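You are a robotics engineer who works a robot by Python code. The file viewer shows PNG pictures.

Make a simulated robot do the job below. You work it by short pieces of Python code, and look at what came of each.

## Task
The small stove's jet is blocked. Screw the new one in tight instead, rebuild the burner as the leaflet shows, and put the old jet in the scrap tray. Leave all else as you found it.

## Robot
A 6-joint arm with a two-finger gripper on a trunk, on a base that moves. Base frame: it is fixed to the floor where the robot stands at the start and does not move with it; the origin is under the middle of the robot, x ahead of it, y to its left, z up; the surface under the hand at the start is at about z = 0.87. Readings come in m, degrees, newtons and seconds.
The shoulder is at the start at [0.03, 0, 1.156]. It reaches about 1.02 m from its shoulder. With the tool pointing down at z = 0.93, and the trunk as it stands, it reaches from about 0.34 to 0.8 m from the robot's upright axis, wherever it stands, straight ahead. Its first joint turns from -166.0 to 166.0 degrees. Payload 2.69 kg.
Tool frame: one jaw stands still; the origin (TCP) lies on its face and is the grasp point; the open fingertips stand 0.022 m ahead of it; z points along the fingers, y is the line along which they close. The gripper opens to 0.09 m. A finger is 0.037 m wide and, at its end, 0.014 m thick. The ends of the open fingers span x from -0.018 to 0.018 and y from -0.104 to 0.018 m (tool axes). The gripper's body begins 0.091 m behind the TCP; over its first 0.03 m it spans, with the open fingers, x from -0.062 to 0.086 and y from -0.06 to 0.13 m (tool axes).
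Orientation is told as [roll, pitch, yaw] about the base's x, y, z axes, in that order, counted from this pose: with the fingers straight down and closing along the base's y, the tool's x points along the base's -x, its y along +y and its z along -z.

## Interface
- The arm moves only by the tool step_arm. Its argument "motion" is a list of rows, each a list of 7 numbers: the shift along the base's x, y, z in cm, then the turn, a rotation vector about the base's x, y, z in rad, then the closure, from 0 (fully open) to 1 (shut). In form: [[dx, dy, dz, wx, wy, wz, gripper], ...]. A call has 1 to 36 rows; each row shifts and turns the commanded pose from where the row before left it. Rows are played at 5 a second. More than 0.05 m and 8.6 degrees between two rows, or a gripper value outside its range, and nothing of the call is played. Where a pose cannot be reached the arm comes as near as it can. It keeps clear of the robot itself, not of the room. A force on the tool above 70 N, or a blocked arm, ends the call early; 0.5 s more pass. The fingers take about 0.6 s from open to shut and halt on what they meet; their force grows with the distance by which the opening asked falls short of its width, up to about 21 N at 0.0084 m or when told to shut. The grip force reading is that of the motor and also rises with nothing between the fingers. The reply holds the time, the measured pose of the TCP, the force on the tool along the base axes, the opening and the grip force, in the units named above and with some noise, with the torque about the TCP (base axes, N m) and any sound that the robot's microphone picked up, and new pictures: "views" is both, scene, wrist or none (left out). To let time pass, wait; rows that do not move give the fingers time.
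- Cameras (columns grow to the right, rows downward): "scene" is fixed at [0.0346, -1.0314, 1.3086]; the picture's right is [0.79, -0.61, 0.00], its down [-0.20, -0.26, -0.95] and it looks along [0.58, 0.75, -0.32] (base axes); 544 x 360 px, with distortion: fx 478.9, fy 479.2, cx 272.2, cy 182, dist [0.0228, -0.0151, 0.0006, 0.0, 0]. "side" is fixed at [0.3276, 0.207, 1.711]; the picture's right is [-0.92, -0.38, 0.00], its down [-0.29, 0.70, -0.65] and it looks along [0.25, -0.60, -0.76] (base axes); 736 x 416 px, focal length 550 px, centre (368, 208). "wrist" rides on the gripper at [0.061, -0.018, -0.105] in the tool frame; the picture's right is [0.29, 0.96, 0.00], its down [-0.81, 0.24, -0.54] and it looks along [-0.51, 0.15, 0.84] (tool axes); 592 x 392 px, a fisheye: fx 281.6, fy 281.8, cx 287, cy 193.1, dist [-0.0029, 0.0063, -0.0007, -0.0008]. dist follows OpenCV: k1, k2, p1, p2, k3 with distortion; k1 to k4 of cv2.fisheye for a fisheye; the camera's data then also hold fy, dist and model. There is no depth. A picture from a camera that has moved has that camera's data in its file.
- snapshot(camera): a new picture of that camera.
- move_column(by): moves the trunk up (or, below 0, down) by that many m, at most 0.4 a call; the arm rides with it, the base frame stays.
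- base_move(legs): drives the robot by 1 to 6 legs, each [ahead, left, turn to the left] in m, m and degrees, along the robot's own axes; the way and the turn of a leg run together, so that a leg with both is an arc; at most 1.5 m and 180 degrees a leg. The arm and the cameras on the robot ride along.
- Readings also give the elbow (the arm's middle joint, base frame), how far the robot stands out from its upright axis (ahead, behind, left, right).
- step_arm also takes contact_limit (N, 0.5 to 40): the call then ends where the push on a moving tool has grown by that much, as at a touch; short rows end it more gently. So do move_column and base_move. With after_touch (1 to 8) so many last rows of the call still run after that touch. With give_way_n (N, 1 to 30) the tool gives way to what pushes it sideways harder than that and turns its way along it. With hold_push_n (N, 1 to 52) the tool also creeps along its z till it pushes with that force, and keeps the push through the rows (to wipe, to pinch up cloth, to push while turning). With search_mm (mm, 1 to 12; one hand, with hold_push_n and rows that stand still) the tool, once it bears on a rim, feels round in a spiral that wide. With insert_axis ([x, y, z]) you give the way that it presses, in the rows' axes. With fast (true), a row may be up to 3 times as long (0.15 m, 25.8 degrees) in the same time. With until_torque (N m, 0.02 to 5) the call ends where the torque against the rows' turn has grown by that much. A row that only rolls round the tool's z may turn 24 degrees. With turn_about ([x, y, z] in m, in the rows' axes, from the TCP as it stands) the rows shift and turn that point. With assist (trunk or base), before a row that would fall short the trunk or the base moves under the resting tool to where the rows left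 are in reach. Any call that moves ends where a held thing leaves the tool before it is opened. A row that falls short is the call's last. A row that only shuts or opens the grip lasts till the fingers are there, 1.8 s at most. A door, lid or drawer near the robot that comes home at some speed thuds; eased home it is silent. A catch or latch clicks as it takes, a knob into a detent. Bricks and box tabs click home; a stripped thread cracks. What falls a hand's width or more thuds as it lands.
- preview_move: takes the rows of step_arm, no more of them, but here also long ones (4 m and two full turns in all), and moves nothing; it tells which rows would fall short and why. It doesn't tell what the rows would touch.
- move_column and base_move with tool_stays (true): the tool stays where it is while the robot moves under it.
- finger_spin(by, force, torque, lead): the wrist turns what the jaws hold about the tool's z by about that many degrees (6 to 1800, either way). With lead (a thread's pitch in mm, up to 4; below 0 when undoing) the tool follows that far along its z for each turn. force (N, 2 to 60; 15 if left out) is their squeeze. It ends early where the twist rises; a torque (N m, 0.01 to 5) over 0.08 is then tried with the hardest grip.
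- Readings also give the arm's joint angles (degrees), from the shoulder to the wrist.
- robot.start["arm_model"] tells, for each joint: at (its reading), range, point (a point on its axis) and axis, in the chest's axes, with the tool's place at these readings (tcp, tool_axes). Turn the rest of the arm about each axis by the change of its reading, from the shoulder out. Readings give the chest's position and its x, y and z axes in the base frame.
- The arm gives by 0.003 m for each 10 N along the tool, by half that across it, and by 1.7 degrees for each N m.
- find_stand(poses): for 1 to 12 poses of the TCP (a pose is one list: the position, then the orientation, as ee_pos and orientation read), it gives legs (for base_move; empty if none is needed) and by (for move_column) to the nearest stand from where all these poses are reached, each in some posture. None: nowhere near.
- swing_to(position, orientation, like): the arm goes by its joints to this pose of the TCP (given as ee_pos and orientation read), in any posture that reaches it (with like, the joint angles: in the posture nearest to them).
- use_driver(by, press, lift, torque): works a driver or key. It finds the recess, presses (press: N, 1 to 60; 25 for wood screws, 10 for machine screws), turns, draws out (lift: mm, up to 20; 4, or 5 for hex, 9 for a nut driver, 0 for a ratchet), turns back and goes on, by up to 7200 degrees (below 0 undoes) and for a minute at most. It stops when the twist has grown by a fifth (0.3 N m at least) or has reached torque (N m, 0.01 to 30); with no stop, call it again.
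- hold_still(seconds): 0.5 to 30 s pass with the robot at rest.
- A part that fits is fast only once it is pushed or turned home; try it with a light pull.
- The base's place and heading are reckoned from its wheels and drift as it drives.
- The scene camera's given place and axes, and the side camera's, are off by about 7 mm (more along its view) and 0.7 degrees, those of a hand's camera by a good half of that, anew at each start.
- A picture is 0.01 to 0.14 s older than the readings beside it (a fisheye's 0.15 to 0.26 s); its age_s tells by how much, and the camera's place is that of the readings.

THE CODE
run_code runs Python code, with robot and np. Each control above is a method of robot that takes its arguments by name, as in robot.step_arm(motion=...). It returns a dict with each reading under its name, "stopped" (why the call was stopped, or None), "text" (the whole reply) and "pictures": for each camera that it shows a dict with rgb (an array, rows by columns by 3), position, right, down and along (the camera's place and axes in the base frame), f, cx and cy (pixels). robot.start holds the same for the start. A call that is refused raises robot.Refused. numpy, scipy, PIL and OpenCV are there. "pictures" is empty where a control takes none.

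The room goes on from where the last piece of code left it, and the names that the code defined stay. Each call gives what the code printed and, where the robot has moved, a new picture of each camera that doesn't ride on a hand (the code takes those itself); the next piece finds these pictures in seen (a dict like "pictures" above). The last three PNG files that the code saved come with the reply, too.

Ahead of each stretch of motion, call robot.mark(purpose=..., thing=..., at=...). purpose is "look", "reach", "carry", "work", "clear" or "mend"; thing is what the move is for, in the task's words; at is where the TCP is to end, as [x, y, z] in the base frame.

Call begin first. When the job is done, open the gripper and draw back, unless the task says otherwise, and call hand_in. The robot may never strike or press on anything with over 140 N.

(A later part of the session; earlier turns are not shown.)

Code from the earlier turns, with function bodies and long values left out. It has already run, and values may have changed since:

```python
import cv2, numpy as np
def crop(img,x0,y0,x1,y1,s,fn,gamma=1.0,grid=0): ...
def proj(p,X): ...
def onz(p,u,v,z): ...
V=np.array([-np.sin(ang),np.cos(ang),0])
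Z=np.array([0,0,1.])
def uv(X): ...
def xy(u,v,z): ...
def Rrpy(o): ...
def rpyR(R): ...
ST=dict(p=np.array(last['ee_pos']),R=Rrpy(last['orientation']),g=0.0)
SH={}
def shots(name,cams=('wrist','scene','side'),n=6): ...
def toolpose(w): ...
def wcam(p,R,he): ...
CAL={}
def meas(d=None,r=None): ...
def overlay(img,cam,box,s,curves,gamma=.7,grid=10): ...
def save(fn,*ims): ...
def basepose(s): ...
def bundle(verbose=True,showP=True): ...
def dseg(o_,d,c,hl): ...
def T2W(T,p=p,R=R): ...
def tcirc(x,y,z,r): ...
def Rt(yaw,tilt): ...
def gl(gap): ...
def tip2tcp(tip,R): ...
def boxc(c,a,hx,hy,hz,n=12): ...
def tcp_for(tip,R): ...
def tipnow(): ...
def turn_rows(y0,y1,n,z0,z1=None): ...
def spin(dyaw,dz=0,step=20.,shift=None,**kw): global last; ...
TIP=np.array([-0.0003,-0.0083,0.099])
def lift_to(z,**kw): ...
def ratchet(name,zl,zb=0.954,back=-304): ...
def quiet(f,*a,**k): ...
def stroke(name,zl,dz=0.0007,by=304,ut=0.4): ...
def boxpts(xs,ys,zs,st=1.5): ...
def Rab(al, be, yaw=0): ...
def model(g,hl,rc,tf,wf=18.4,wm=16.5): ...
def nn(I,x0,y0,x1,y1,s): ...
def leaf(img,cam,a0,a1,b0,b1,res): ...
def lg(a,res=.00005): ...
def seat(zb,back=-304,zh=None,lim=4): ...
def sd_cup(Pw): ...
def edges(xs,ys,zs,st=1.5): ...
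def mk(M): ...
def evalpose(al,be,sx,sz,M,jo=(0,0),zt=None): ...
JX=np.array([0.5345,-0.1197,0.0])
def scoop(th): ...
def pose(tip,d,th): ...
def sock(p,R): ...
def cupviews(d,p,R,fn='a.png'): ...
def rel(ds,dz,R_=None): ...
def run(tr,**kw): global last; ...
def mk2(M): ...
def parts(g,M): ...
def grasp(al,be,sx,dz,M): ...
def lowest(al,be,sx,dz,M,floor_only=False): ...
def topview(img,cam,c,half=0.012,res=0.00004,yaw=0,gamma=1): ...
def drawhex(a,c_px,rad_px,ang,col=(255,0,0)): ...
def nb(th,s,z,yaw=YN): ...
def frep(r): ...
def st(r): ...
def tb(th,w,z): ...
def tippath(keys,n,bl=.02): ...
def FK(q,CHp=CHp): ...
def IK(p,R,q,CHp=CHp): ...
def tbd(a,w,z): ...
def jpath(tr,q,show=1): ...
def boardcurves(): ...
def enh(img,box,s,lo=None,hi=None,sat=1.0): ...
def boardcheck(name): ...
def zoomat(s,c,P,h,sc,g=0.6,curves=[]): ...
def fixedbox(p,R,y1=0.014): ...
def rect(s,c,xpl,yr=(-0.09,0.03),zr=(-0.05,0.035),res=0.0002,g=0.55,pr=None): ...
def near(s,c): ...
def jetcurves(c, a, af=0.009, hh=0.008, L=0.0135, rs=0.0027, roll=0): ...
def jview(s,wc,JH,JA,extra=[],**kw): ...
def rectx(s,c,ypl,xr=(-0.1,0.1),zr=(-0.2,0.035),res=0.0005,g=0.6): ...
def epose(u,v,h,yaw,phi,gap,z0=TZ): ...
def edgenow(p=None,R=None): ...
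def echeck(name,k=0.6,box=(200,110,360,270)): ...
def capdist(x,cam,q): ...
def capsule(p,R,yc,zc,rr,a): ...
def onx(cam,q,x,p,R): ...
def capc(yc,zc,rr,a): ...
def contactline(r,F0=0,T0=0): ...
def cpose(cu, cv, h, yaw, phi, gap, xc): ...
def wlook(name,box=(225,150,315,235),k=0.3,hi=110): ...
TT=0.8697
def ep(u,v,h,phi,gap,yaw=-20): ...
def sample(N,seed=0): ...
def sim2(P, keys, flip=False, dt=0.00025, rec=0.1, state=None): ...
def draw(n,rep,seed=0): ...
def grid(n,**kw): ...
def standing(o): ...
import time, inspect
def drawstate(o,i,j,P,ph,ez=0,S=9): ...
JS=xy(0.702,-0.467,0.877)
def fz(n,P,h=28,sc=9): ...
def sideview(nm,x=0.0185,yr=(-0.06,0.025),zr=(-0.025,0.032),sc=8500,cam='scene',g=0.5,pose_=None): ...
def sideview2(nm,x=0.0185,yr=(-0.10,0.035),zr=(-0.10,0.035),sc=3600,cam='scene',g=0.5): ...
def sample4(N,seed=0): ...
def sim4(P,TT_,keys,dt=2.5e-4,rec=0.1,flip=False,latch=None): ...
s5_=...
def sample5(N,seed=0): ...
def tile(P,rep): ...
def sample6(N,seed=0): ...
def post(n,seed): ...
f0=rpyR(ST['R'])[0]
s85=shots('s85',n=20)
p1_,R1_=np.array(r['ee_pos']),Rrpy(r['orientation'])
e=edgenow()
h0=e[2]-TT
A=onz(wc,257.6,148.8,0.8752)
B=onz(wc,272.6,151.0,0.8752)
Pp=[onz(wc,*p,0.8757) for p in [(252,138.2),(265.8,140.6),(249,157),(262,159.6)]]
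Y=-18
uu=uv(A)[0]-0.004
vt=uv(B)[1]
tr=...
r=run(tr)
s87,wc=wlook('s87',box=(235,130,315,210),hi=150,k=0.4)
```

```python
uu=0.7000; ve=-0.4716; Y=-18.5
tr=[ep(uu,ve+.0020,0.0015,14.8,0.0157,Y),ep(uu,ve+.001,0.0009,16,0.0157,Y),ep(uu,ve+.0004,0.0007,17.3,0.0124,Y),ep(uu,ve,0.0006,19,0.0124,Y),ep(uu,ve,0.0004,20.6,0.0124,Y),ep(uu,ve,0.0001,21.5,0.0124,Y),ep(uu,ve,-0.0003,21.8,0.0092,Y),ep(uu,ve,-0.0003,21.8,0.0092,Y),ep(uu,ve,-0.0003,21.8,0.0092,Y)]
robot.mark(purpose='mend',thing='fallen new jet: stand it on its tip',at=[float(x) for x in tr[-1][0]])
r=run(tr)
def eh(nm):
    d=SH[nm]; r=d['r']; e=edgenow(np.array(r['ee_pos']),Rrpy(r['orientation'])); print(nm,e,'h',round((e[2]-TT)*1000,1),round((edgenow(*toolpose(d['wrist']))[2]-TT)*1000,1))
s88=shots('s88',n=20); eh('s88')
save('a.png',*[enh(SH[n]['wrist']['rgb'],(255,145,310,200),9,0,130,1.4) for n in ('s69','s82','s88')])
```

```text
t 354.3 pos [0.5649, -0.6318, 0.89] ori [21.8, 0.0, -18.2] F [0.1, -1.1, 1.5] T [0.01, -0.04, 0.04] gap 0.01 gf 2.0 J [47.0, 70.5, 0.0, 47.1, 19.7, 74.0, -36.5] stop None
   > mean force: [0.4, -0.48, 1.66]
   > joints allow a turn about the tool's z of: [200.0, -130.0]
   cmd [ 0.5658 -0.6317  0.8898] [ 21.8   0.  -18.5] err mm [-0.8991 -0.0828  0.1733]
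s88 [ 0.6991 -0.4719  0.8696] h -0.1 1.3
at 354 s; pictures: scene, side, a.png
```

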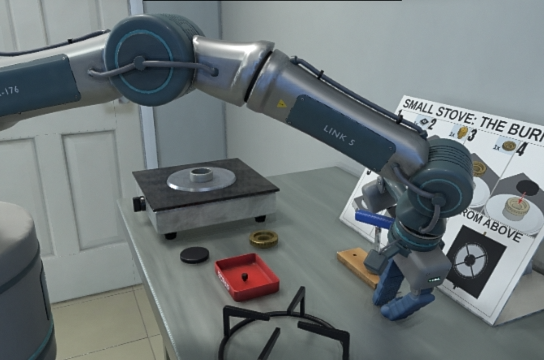

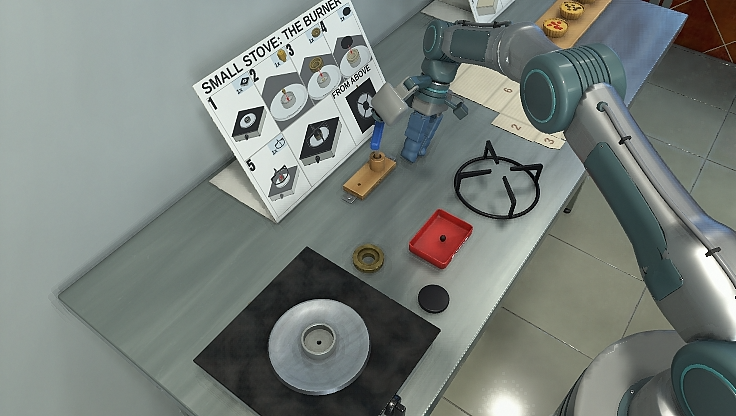

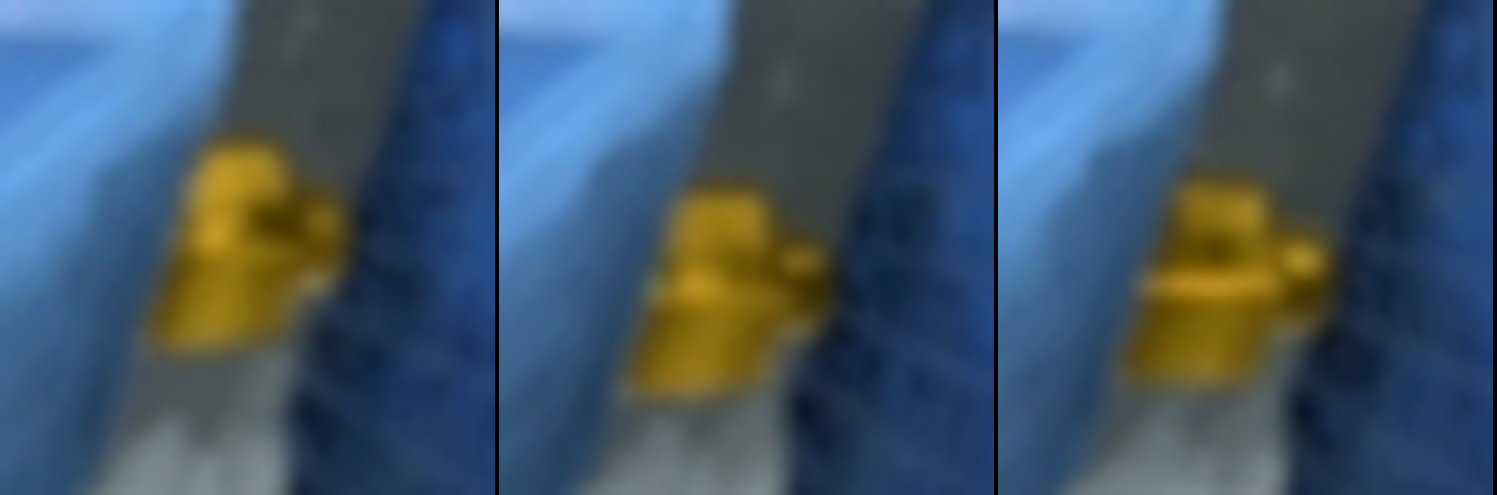

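```python
tr=[ep(uu,ve,-0.0011,22.3,0.0092,Y),ep(uu,ve,-0.0013,22.6,0.0,Y),ep(uu,ve,-0.0013,22.6,0.0,Y),ep(uu,ve,-0.0013,22.6,0.0,Y),ep(uu,ve,-0.0013,22.6,0.0,Y)]
r=run(tr)
s89=shots('s89',n=20); eh('s89')
save('a.png',*[enh(SH[n]['wrist']['rgb'],(260,145,315,200),9,0,130,1.4) for n in ('s88','s83','s89')])
```

```text
t 355.4 pos [0.5659, -0.6314, 0.8916] ori [23.0, -0.3, -18.4] F [0.6, 0.6, 4.1] T [0.03, -0.04, 0.02] gap 0.0 gf 6.7 J [47.3, 70.9, 0.0, 46.5, 20.7, 74.8, -37.0] stop None
   > mean force: [0.54, 1.44, 4.24]
   > joints allow a turn about the tool's z of: [200.0, -130.0]
   cmd [ 0.5657 -0.632   0.8887] [ 22.6   0.  -18.5] err mm [0.1911 0.5869 2.8894]
s89 [ 0.7001 -0.4709  0.8713] h 1.6 1.8
at 355 s; pictures: scene, side, a.png
```

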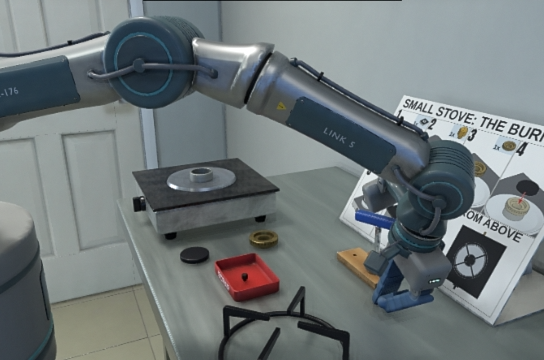

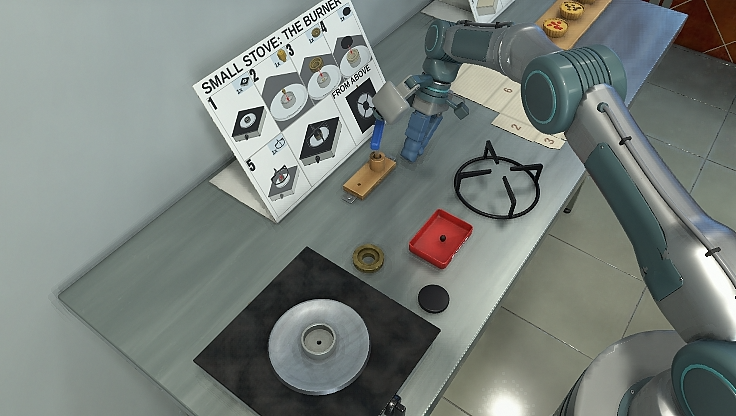

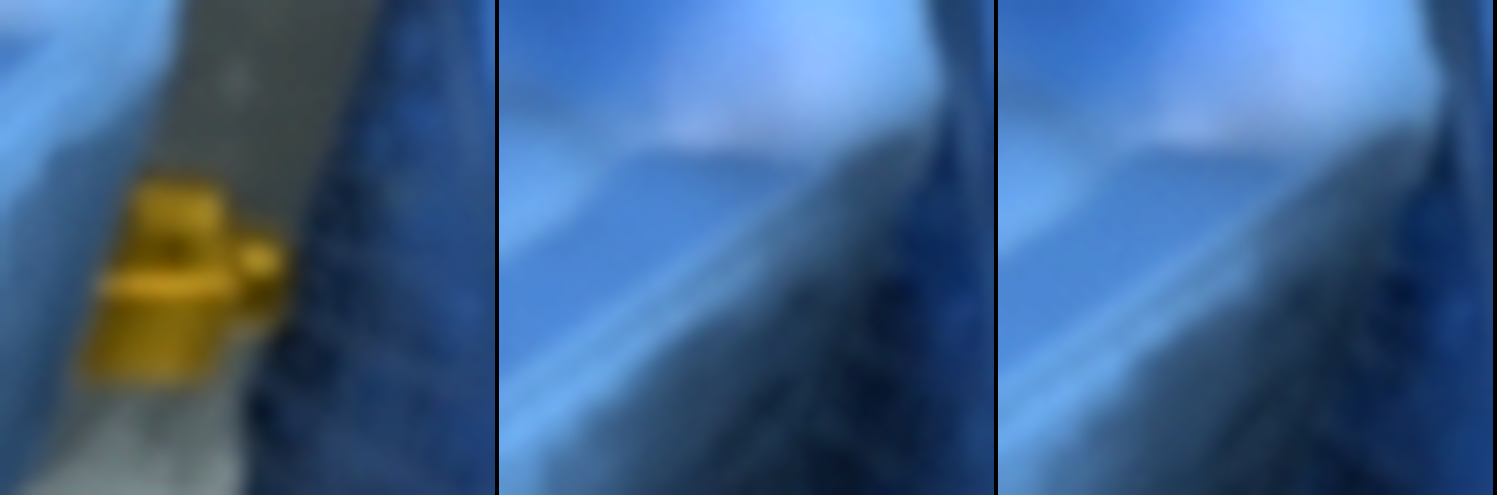

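```python
q=robot.snapshot(camera='scene'); print([k for k in q]); print(q['text'][:400])
Ts=[];Fs=[]
for i in range(3):
    r=robot.hold_still(seconds=0.5); Ts.append(r['wrist_torque']); Fs.append(r['mean force']); print(r['t'],r['ee_pos'],r['wrist_force'],r['mean force'],r['wrist_torque'],r['finger_gap'],r['finger_force'])
last=r
```

```text
['stopped', 'text', 'taken', 'pictures']
taken
355.9 [0.5659, -0.6315, 0.8916] [0.6, 1.3, 4.3] [0.03, 1.03, 4.83] [0.01, -0.01, -0.02] 0.0 6.5
356.4 [0.5659, -0.6315, 0.8916] [0.2, 0.2, 3.8] [0.0, 0.28, 4.37] [0.0, -0.01, -0.03] 0.0 6.4
356.9 [0.5659, -0.6315, 0.8916] [-0.3, -0.3, 4.1] [0.12, 1.22, 4.2] [0.02, 0.01, 0.03] 0.0 7.3
at 357 s; pictures: scene, side
```

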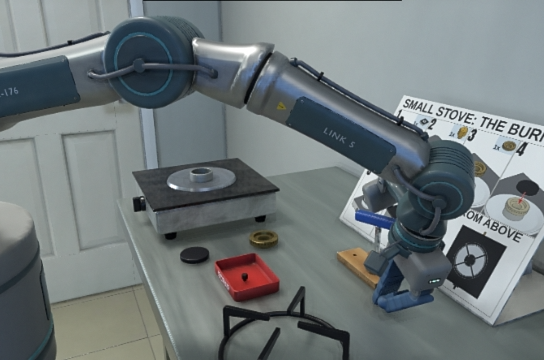

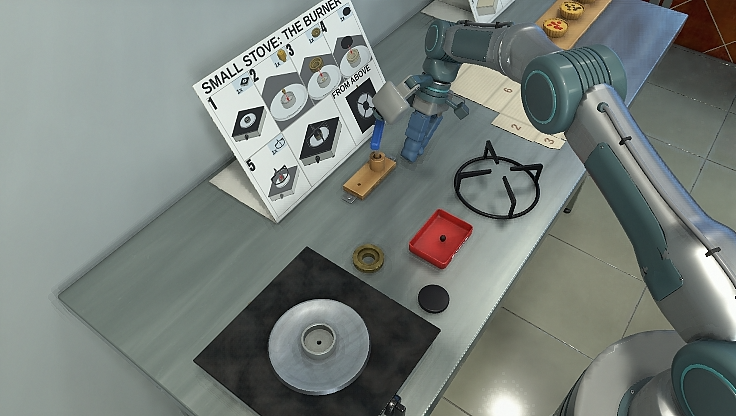

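```python
prof=[(0.0001,21.5),(0.0003,19),(0.0006,16.3),(0.0010,13.8),(0.0017,12.2),(0.0028,11.5),(0.0042,11.5),(0.0056,11.5),(0.0069,11.5),(0.0076,11.5)]
tr=[ep(uu,ve+d,-0.0012,f,0.0,Y) for d,f in prof]
r=run(tr)
s90=shots('s90',n=10); eh('s90')
if r['stopped']:
    e=edgenow(); f0=rpyR(ST['R'])[0]; h0=e[2]-TT; print(e,f0)
    rest=[(d,f) for d,f in prof if f<f0-1.5]; d0=np.interp(-f0,[-22.6]+[-f for d,f in prof[:6]],[0]+[d for d,f in prof[:6]])
    if f0>12.5:
        tr=[ep(e[0],e[1],h0-0.0014,f0,0.0,Y)]+[ep(e[0],e[1]+d-d0,h0-0.002,f,0.0,Y) for d,f in rest]
        r=run(tr); s91=shots('s91',n=20); eh('s91')
JS=xy(0.703,-0.476,0.877)
save('a.png',zoomat('s89','scene',JS,20,12,0.5),zoomat('s90','scene',JS,20,12,0.5),zoomat(list(SH)[-1],'scene',JS,20,12,0.5))
```

```text
t 358.8 pos [0.5676, -0.6279, 0.892] ori [11.4, 0.0, -18.5] F [0.2, -0.5, 3.2] T [-0.03, 0.0, 0.01] gap 0.0 gf 0.0 J [43.9, 65.1, 0.0, 56.3, 11.5, 63.8, -31.3] stop stopped in row 8: the held thing left the tool; the commanded pose is now the measured one
   > joints allow a turn about the tool's z of: [200.0, -140.0]
   > stopped in row 8: the held thing left the tool; the commanded pose is now the measured one
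   cmd [ 0.5688 -0.6207  0.8901] [ 11.5   0.  -18.5] err mm [-1.1998 -7.1551  1.9417]
   stopped at [ 0.5676 -0.6281  0.8926]
s90 [ 0.7005 -0.4713  0.8704] h 0.7 1.9
[ 0.7005 -0.4715  0.871 ] 11.385006144583476
at 359 s; pictures: scene, side, a.png
```

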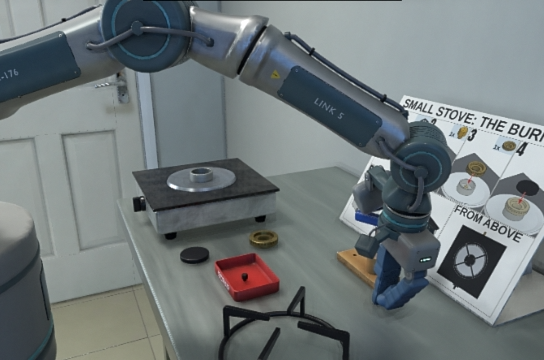

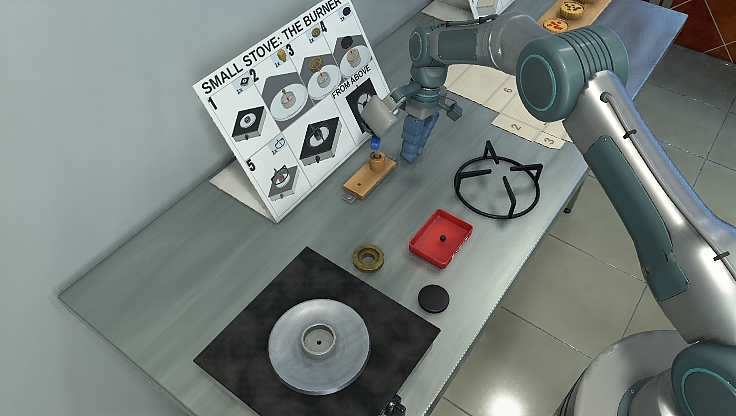

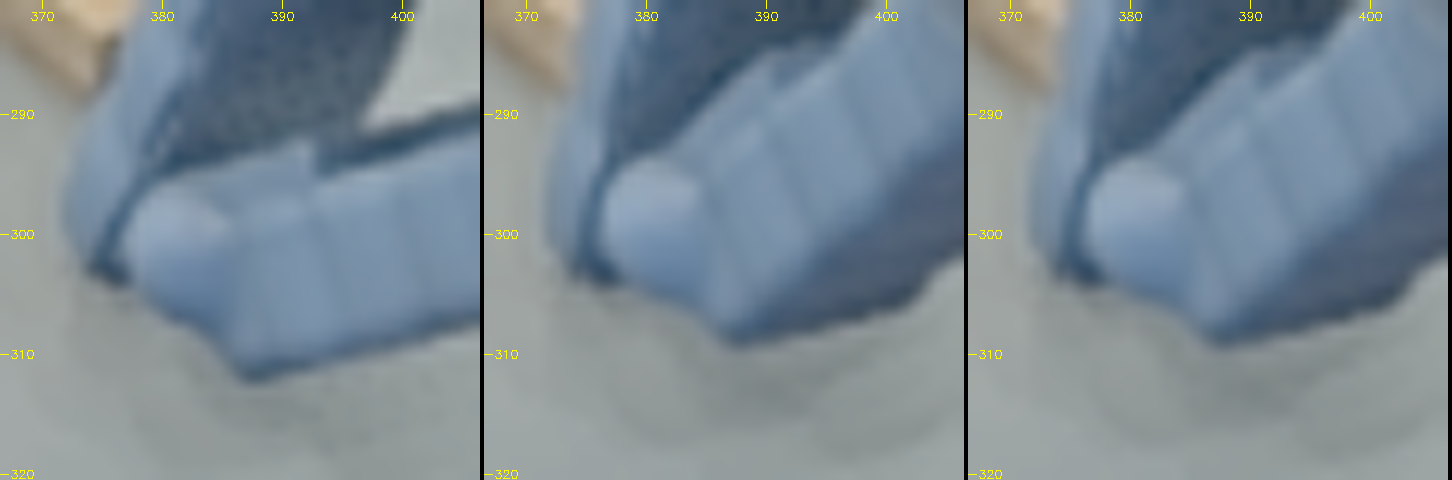

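```python
e=edgenow(); f0=rpyR(ST['R'])[0]; h0=e[2]-TT
tr=[ep(e[0],e[1]+d,h0+h,f0,0.0,Y) for d,h in ((0.0,-0.0007),(0.0005,-0.0010),(0.0015,-0.0009),(0.0028,-0.0006),(0.0042,-0.0003),(0.0055,-0.0001),(0.0066,0),(0.0073,0))]
r=run(tr)
s91=shots('s91',n=20); eh('s91')
save('a.png',zoomat('s90','scene',JS,20,18,0.5),zoomat('s91','scene',JS,20,18,0.5))
```

```text
t 360.8 pos [0.5705, -0.6193, 0.8913] ori [11.3, -0.1, -18.5] F [0.2, 0.3, 3.1] T [-0.01, 0.02, -0.01] gap 0.0 gf 0.0 J [43.3, 64.4, 0.0, 57.8, 11.6, 62.8, -30.9] stop None
   > joints allow a turn about the tool's z of: [200.0, -140.0]
   cmd [ 0.5693 -0.621   0.8926] [ 11.385   0.    -18.5  ] err mm [ 1.2003  1.7165 -1.3058]
s91 [ 0.7013 -0.4623  0.8697] h 0.0 1.8
at 361 s; pictures: scene, side, a.png
```

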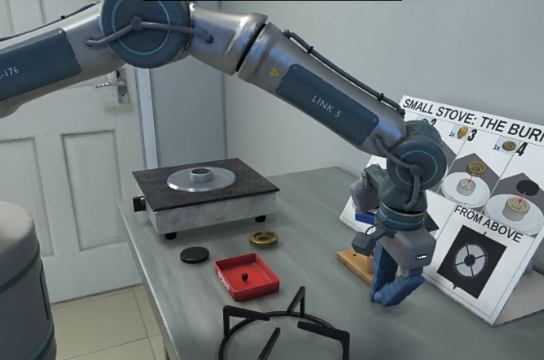

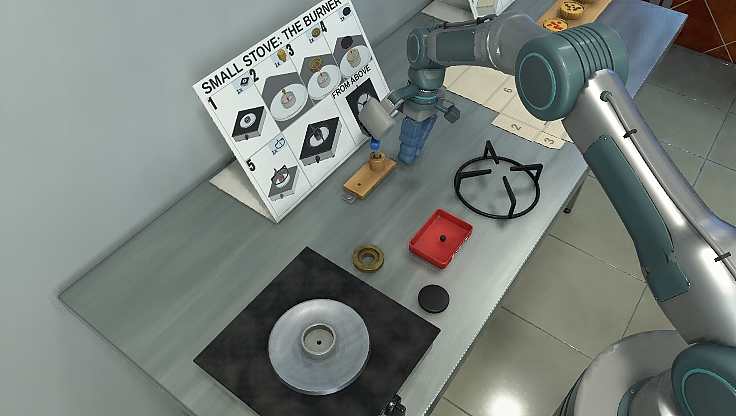

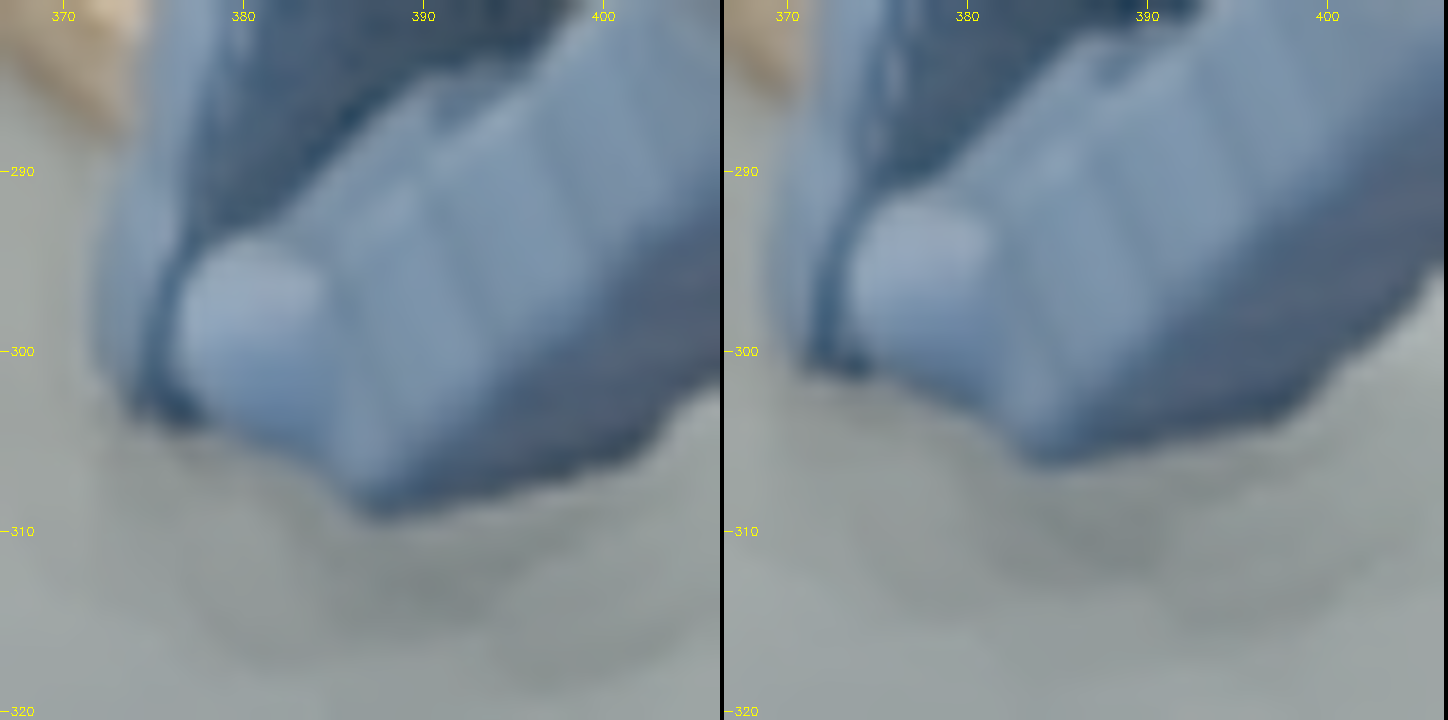

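```python
e=edgenow(); f0=rpyR(ST['R'])[0]; h0=e[2]-TT
tr=[ep(e[0],e[1],h0+h,f0,0.0,Y) for h in (0.0006,0.0018,0.004,0.008,0.012,0.015,0.016)]
r=run(tr)
s92=shots('s92',n=20); eh('s92')
save('a.png',zoomat('s92','scene',JS,20,18,0.6),zoomat('s92','side',JS,20,18,0.6))
```

```text
t 362.6 pos [0.5695, -0.6198, 0.9076] ori [11.4, 0.0, -18.5] F [-0.3, 0.6, -0.6] T [0.04, 0.02, -0.02] gap 0.0 gf 0.0 J [43.3, 63.2, 0.0, 57.9, 11.5, 64.0, -30.7] stop None
   > joints allow a turn about the tool's z of: [200.0, -140.0]
   cmd [ 0.5693 -0.621   0.9086] [ 11.385   0.    -18.5  ] err mm [ 0.2003  1.2165 -1.0058]
s92 [ 0.7005 -0.463   0.886 ] h 16.3 17.1
at 363 s; pictures: scene, side, a.png
```

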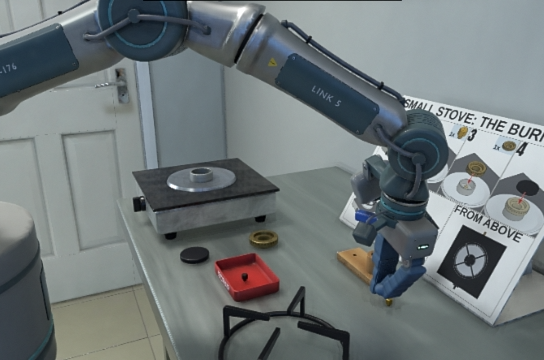

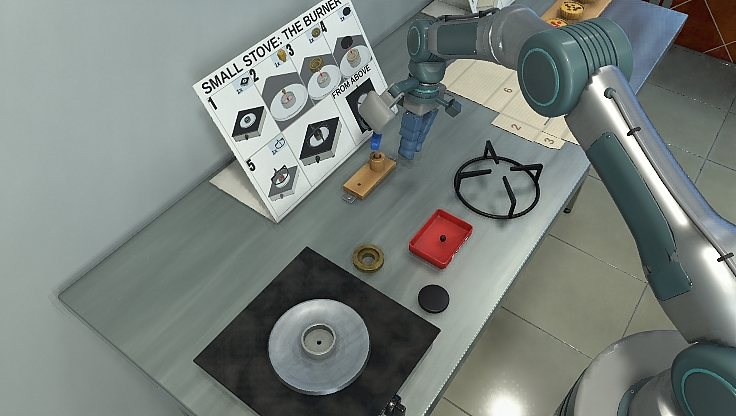

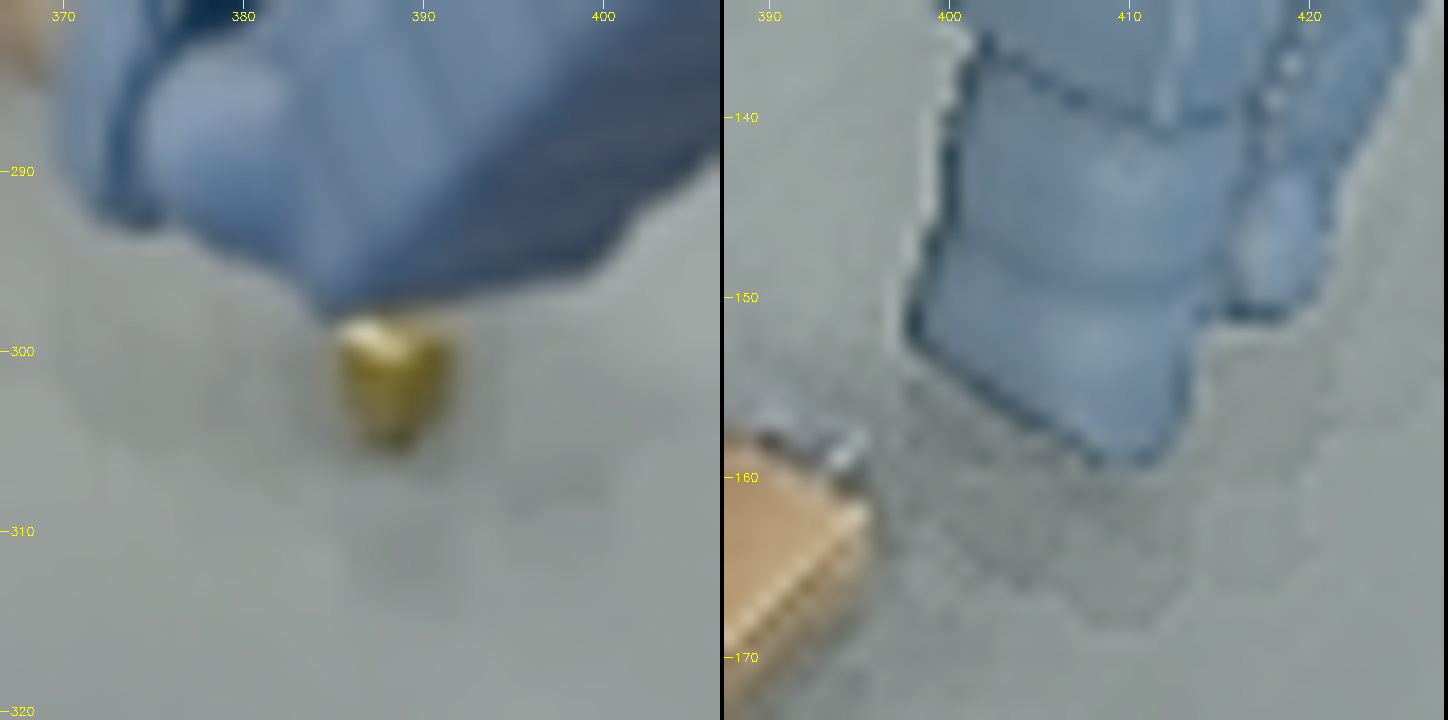

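```python
for nm in ('s22','s24','s26','s29','k8','s30','s31','s34','s36','s37','s38','s39'):
    r=SH[nm]['r']; print(nm,np.round(np.array(r['ee_pos'])+Rrpy(r['orientation'])@TIP,4),r['orientation'],r['wrist_force'])
save('a.png',zoomat('s92','side',JX+Z*.96,22,16,0.9),zoomat('s92','scene',JX+Z*.96,22,16,0.9))
def wz(nm,Pw,h=35,sc=7,g=0.7):
    w_=wcam(*meas(SH[nm]),CAL['he']); q=proj(w_,Pw)[0].astype(int); return overlay(SH[nm]['wrist']['rgb'],w_,(q[0]-h,q[1]-h,q[0]+h,q[1]+h),sc,[],g,10)
save('b.png',wz('s22',JX+Z*.96),wz('s34',JX+Z*.96),wz('s16',JX+Z*.96))
```

```text
s22 [ 0.5363 -0.1172  0.9767] [-0.2, 0.2, 84.6] [-0.1, 0.3, -1.4]
s24 [ 0.5353 -0.1183  0.957 ] [0.3, -0.1, -23.1] [2.8, 0.7, 2.2]
s26 [ 0.5344 -0.1199  0.9692] [0.0, 0.0, 167.9] [0.0, 0.6, -0.8]
s29 [ 0.5315 -0.1339  0.987 ] [0.1, 0.1, 167.7] [0.0, 0.7, 0.3]
k8 [ 0.5357 -0.1178  0.9821] [0.1, 0.0, 167.9] [-0.3, -0.3, -1.0]
s30 [ 0.5346 -0.116   0.9583] [15.6, -0.3, -16.2] [0.1, -0.3, -1.9]
s31 [ 0.5346 -0.1143  0.9635] [16.2, 0.2, -16.2] [0.0, -0.3, -0.9]
s34 [ 0.5397 -0.1057  1.0215] [92.9, 0.2, -16.0] [-0.9, -0.2, -1.3]
s36 [ 0.4286 -0.4347  0.8919] [0.0, -0.1, -69.8] [0.5, -0.4, -0.6]
s37 [ 0.6411 -0.5092  0.9109] [0.0, 0.0, -138.9] [0.1, -0.4, -0.6]
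s38 [ 0.6327 -0.5007  0.8854] [-0.1, 0.0, -164.2] [-0.2, 0.7, -0.3]
s39 [ 0.6344 -0.501   0.8867] [14.6, 0.3, -138.9] [-0.7, 3.3, 1.7]
at 363 s; pictures: a.png, b.png
```

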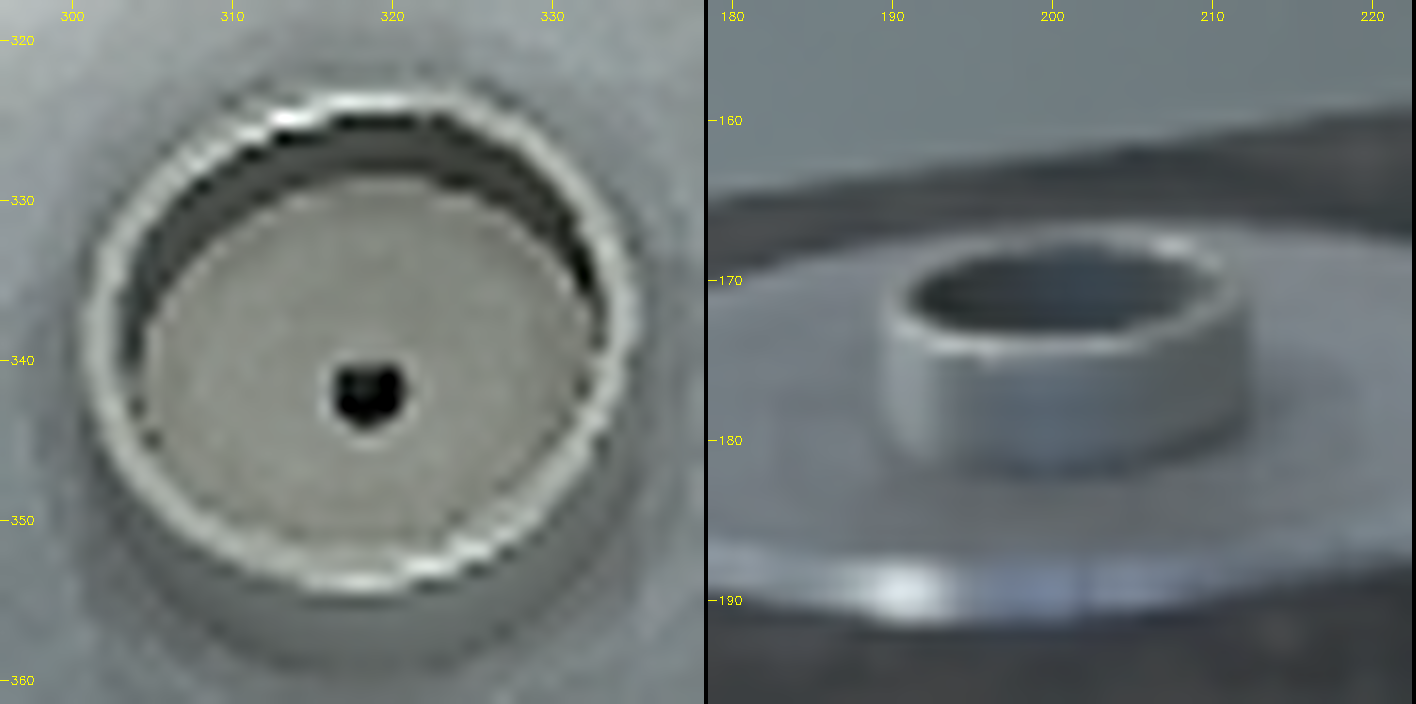

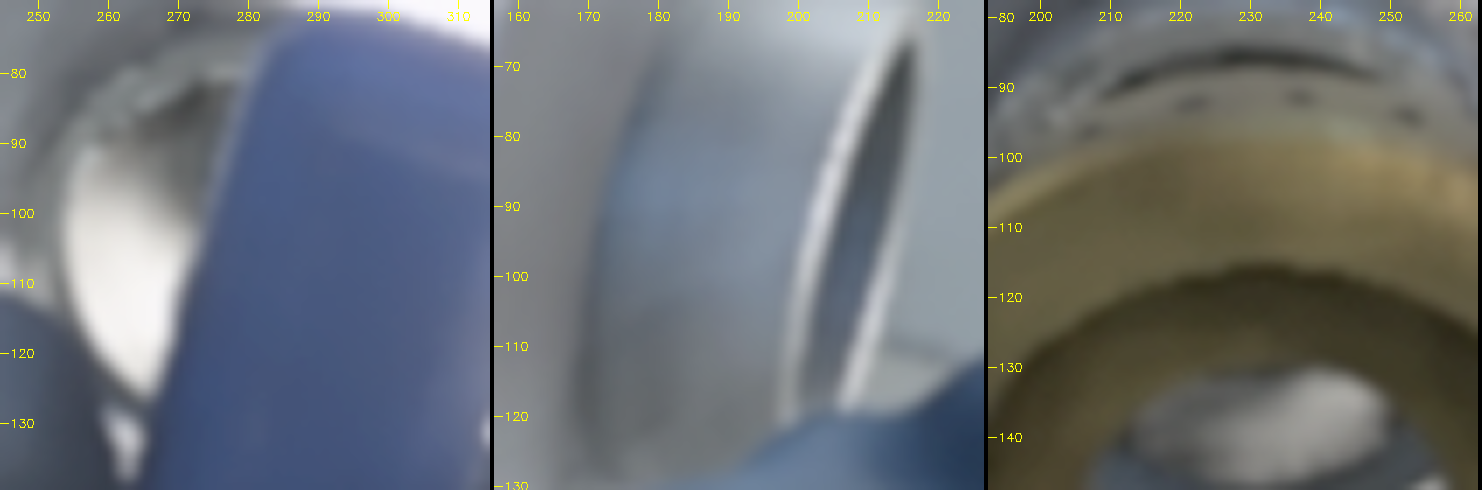

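```python
s6_=s5_.replace("def sim5(","def sim6(").replace("z=w.copy(); vx=","z=w.copy()\n    if 'xs' in P: th=-np.pi/2*o; z=L0*o; x=-P['xs']*o\n    vx=")
exec(s6_)
n=60; PB=post(n,4); PB['fm']=np.full(n,21.)
C_,(p1,c_,ga)=grid(n,p1=(12,16,20),c=(-1.5,0,2),ga=(7.5,6.2,0))
Q=tile(PB,len(C_)); Q['xs']=Q['w']+13.3*np.tan(np.radians(p1))+c_
t_=time.time()
o=sim6(Q,[0,.15,.2,.25,.45,.7,1.0,1.1],[(2,-.2,p1,14.5),(0,-.2,p1,12.4),(0,-.2,p1,12.4),(0,-.2,p1,ga),(0,-.2,p1,ga),(0,6,p1,ga),(0,10,0,ga),(0,10,0,ga)],rec=.05); print(time.time()-t_)
held=(o[-1,2]>12).reshape(-1,n); 
for i,c in enumerate(C_):
    h=held[i]; sl=slice(i*n,(i+1)*n); f=lambda a: np.percentile(a[sl][h],[10,50,90]).round(1) if h.any() else None
    print(c,'held',h.mean().round(2),'pitch',f(o[-1,1]),'s_tip',f(o[-1,2]-3-Q['Ls']-10-Q['dh']),'F',f(o[-1,5]))
```

```text
21.458195686340332
(12, -1.5, 7.5) held 0.15 pitch [90.6 95.4 97.1] s_tip [0.9 1.6 1.7] F [0.7 1.7 2.9]
(12, -1.5, 6.2) held 0.27 pitch [95.7 96.4 98.9] s_tip [1.1 1.6 1.8] F [2.  3.1 4.5]
(12, -1.5, 0) held 0.2 pitch [100.2 102.2 106. ] s_tip [1.3 2.  2.3] F [12.7 14.5 16.4]
(12, 0, 7.5) held 0.15 pitch [102.2 103.1 104.6] s_tip [1.1 1.5 1.6] F [0.6 1.5 2.8]
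(12, 0, 6.2) held 0.27 pitch [103.  104.4 106.9] s_tip [0.7 1.5 1.7] F [1.8 2.5 4.3]
(12, 0, 0) held 0.22 pitch [109.6 112.  123.7] s_tip [1.4 2.  2.9] F [ 8.3 13.6 14.4]
(12, 2, 7.5) held 0.18 pitch [111.1 112.4 114.8] s_tip [1.3 1.9 2.1] F [0.5 1.4 1.6]
(12, 2, 6.2) held 0.27 pitch [111.9 114.  116.4] s_tip [1.3 2.  2.2] F [1.7 2.5 3.8]
(12, 2, 0) held 0.22 pitch [118.1 121.3 129.6] s_tip [2.  2.4 3.2] F [ 7.9 13.4 14.6]
(16, -1.5, 7.5) held 0.27 pitch [ 99.5 100.3 101.7] s_tip [1.5 2.3 2.4] F [1.1 1.6 3. ]
(16, -1.5, 6.2) held 0.4 pitch [ 99.6 101.1 103.7] s_tip [1.6 2.3 2.5] F [1.3 3.1 5.1]
(16, -1.5, 0) held 0.23 pitch [105.5 108.6 119. ] s_tip [2.1 2.8 3.5] F [ 8.4 14.2 15.5]
(16, 0, 7.5) held 0.25 pitch [106.1 107.8 109.2] s_tip [1.4 2.1 2.3] F [0.7 1.6 2.6]
(16, 0, 6.2) held 0.38 pitch [106.7 109.3 111.4] s_tip [1.5 2.1 2.4] F [1.7 2.6 4.7]
(16, 0, 0) held 0.25 pitch [112.7 116.3 125.1] s_tip [2.  2.6 3.4] F [ 8.  13.1 15. ]
(16, 2, 7.5) held 0.28 pitch [113.  116.2 117.8] s_tip [1.9 2.5 2.7] F [0.6 1.1 2.3]
(16, 2, 6.2) held 0.4 pitch [115.3 116.7 119.9] s_tip [2.  2.6 2.8] F [0.7 2.6 4.5]
(16, 2, 0) held 0.28 pitch [120.9 124.5 132.2] s_tip [2.6 3.1 3.7] F [ 8.2 13.7 16.2]
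(20, -1.5, 7.5) held 0.45 pitch [102.7 104.4 106. ] s_tip [2.  2.9 3.1] F [0.4 1.6 2.9]
(20, -1.5, 6.2) held 0.57 pitch [104.  105.7 107.8] s_tip [2.1 3.  3.3] F [1.6 3.3 5.1]
(20, -1.5, 0) held 0.32 pitch [109.4 113.6 121.1] s_tip [2.4 3.  3.9] F [ 9.  14.4 17.1]
(20, 0, 7.5) held 0.35 pitch [109.6 110.9 112.8] s_tip [2.  2.7 3. ] F [0.8 1.7 2.9]
(20, 0, 6.2) held 0.5 pitch [111.2 112.1 114.6] s_tip [2.1 2.7 3.1] F [1.2 3.  4.9]
(20, 0, 0) held 0.28 pitch [117.  120.7 126.2] s_tip [2.4 2.9 3.9] F [ 8.6 13.7 15.9]
(20, 2, 7.5) held 0.32 pitch [109.5 119.9 121.7] s_tip [2.1 2.7 3.3] F [0.7 1.5 3.2]
(20, 2, 6.2) held 0.47 pitch [113.7 120.  122.9] s_tip [2.3 2.7 3.3] F [1.3 3.1 5.2]
(20, 2, 0) held 0.28 pitch [124.1 127.4 132.9] s_tip [2.7 3.  4.1] F [ 8.7 14.6 16.8]
at 363 s; pictures: none, as the robot has not moved
```

```python
C_,(p1,c_,ga)=grid(n,p1=(18,22,26),c=(-6,-4.5,-3),ga=(7.0,5.8))
Q=tile(PB,len(C_)); Q['xs']=Q['w']+13.3*np.tan(np.radians(p1))+c_
t_=time.time()
o=sim6(Q,[0,.1,.35,.4,.45,.65,.9,1.2,1.3],[(1-c_,0.5,p1-3,15.5),(-c_*.7,0.2,p1-1,12.4),(0,-.2,p1,12.4),(0,-.2,p1,12.4),(0,-.2,p1,ga),(0,-.2,p1,ga),(0,6,p1,ga),(0,10,0,ga),(0,10,0,ga)],rec=.05); print(time.time()-t_)
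held=(o[-1,2]>12).reshape(-1,n); 
for i,c in enumerate(C_):
    h=held[i]; sl=slice(i*n,(i+1)*n); f=lambda a: np.percentile(a[sl][h],[10,50,90]).round(1) if h.any() else None
    print(c,'held',h.mean().round(2),'pitch',f(o[-1,1]),'s_tip',f(o[-1,2]-3-Q['Ls']-10-Q['dh']),'F',f(o[-1,5]),'pre',np.percentile(o[8,1][sl],[10,50]).round(0))
h=held[9]; print({k:(np.percentile(PB[k][h],[10,50]).round(2),np.percentile(PB[k][~h],[50,90]).round(2) if (~h).any() else None) for k in ('mr','mf','zc','dg','c')})
```

```text
13.56508493423462
(18, -6, 7.0) held 0.12 pitch [60.2 90.2 90.9] s_tip [0.6 1.8 2.4] F [1.  1.5 5.6] pre [11. 18.]
(18, -6, 5.8) held 0.12 pitch [63.1 89.6 91.6] s_tip [1.1 1.8 2.5] F [2.5 3.5 7.7] pre [11. 18.]
(18, -4.5, 7.0) held 0.4 pitch [90.3 91.1 92.7] s_tip [1.7 2.4 2.6] F [1.  2.1 3.5] pre [51. 56.]
(18, -4.5, 5.8) held 0.45 pitch [90.9 92.  94.6] s_tip [1.8 2.4 2.7] F [1.9 3.7 5.8] pre [51. 56.]
(18, -3, 7.0) held 0.37 pitch [94.3 95.6 97.4] s_tip [1.8 2.5 2.7] F [1.2 2.3 3.9] pre [75. 75.]
(18, -3, 5.8) held 0.43 pitch [92.5 96.3 99.5] s_tip [1.9 2.5 2.9] F [1.8 3.6 6.1] pre [75. 75.]
(22, -6, 7.0) held 0.23 pitch [79.8 90.  91.5] s_tip [1.4 2.  2.8] F [1.5 2.3 3.5] pre [33. 46.]
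(22, -6, 5.8) held 0.27 pitch [83.8 90.9 92.5] s_tip [1.3 2.1 2.9] F [3.1 4.1 6.2] pre [33. 46.]
(22, -4.5, 7.0) held 0.47 pitch [91.2 93.  94.6] s_tip [1.9 2.7 3.1] F [1.2 2.4 3.8] pre [64. 67.]
(22, -4.5, 5.8) held 0.48 pitch [92.  94.3 96.2] s_tip [1.9 2.6 3.1] F [2.7 3.8 6.1] pre [64. 67.]
(22, -3, 7.0) held 0.47 pitch [ 98.7 100.  102.1] s_tip [2.1 2.9 3.3] F [1.3 2.4 3.9] pre [74. 77.]
(22, -3, 5.8) held 0.52 pitch [100.  101.4 104.5] s_tip [2.1 2.8 3.4] F [2.3 3.8 6.1] pre [74. 77.]
(26, -6, 7.0) held 0.43 pitch [85.5 91.8 94.5] s_tip [0.8 2.  2.9] F [1.  2.  3.5] pre [48. 63.]
(26, -6, 5.8) held 0.43 pitch [89.1 93.2 96.8] s_tip [0.6 1.8 2.8] F [1.9 3.3 5.3] pre [48. 63.]
(26, -4.5, 7.0) held 0.43 pitch [ 98.   99.3 103.2] s_tip [1.  2.3 3.3] F [0.9 2.2 3.7] pre [69. 73.]
(26, -4.5, 5.8) held 0.43 pitch [ 99.5 101.3 105. ] s_tip [1.  2.1 3.2] F [1.8 3.5 5.5] pre [69. 73.]
(26, -3, 7.0) held 0.43 pitch [104.6 106.3 109.2] s_tip [1.2 2.5 3.4] F [0.8 2.2 3.8] pre [78. 82.]
(26, -3, 5.8) held 0.47 pitch [106.3 108.2 112.6] s_tip [1.2 2.4 3.5] F [1.7 3.4 5.4] pre [78. 82.]
{'mr': (array([0.24, 0.47]), array([0.22, 0.28])), 'mf': (array([0.23, 0.47]), array([0.27, 0.41])), 'zc': (array([5.25, 5.82]), array([4.99, 5.82])), 'dg': (array([-0.22,  0.26]), array([-0.04,  0.76])), 'c': (array([0., 0.]), array([0.  , 0.84]))}
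at 363 s; pictures: none, as the robot has not moved
```

```python
print([k for k in CAL], [k for k in CAL['P']])
print({k:np.round(uv(v),4).tolist() for k,v in CAL['P'].items()})
save('a.png',crop(SH['s34']['scene']['rgb'],330,80,544,340,4,None,.9,20))
save('b.png',crop(SH['s34']['side']['rgb'],180,0,420,235,4,None,.9,20))
save('c.png',crop(SH['s92']['wrist']['rgb'],100,230,560,392,3,None,.8,20))
```

```text
['cs', 'he', 'pad', 'tp', 'P'] ['stoveNR', 'stoveFR', 'stoveFL', 'stoveNL', 'cap', 'bNL', 'bFL', 'bNR', 'bFR', 'jet', 'tube', 'handle', 'tNL', 'tFL', 'tFR', 'tNR', 'lTL', 'lBL', 'lBR', 'a1o', 'a2o', 'a2i', 'a3o', 'a3i', 'a4o', 'a4i', 'a1i', 'oldjet', 'cup']
{'stoveNR': [0.4139, -0.1179, 0.9494], 'stoveFR': [0.6819, -0.1179, 0.9505], 'stoveFL': [0.6813, 0.141, 0.9515], 'stoveNL': [0.4125, 0.1417, 0.949], 'cap': [0.5477, 0.0108, 0.9894], 'bNL': [0.7083, -0.3145, 0.8855], 'bFL': [0.7579, -0.3131, 0.8847], 'bNR': [0.7086, -0.4344, 0.8843], 'bFR': [0.7583, -0.4344, 0.8847], 'jet': [0.7332, -0.3361, 0.89], 'tube': [0.7336, -0.3991, 0.9162], 'handle': [0.7347, -0.3999, 0.9786], 'tNL': [0.4892, -0.2637, 0.8914], 'tFL': [0.5643, -0.265, 0.8922], 'tFR': [0.5646, -0.3708, 0.8914], 'tNR': [0.4883, -0.3707, 0.8906], 'lTL': [0.9558, -0.1653, 1.1374], 'lBL': [0.8059, -0.1657, 0.8775], 'lBR': [0.8057, -0.5863, 0.875], 'a1o': [0.6087, -0.0505, 1.0051], 'a2o': [0.4869, -0.0515, 1.0016], 'a2i': [0.5334, -0.0032, 1.0049], 'a3o': [0.4872, 0.0704, 1.0046], 'a3i': [0.5329, 0.0251, 1.0061], 'a4o': [0.6093, 0.0727, 1.0052], 'a4i': [0.5614, 0.0251, 1.0052], 'a1i': [0.5617, -0.0034, 1.0049], 'oldjet': [0.548, 0.0105, 0.9646], 'cup': [0.5472, 0.0125, 0.9706]}
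at 363 s; pictures: a.png, b.png, c.png
```

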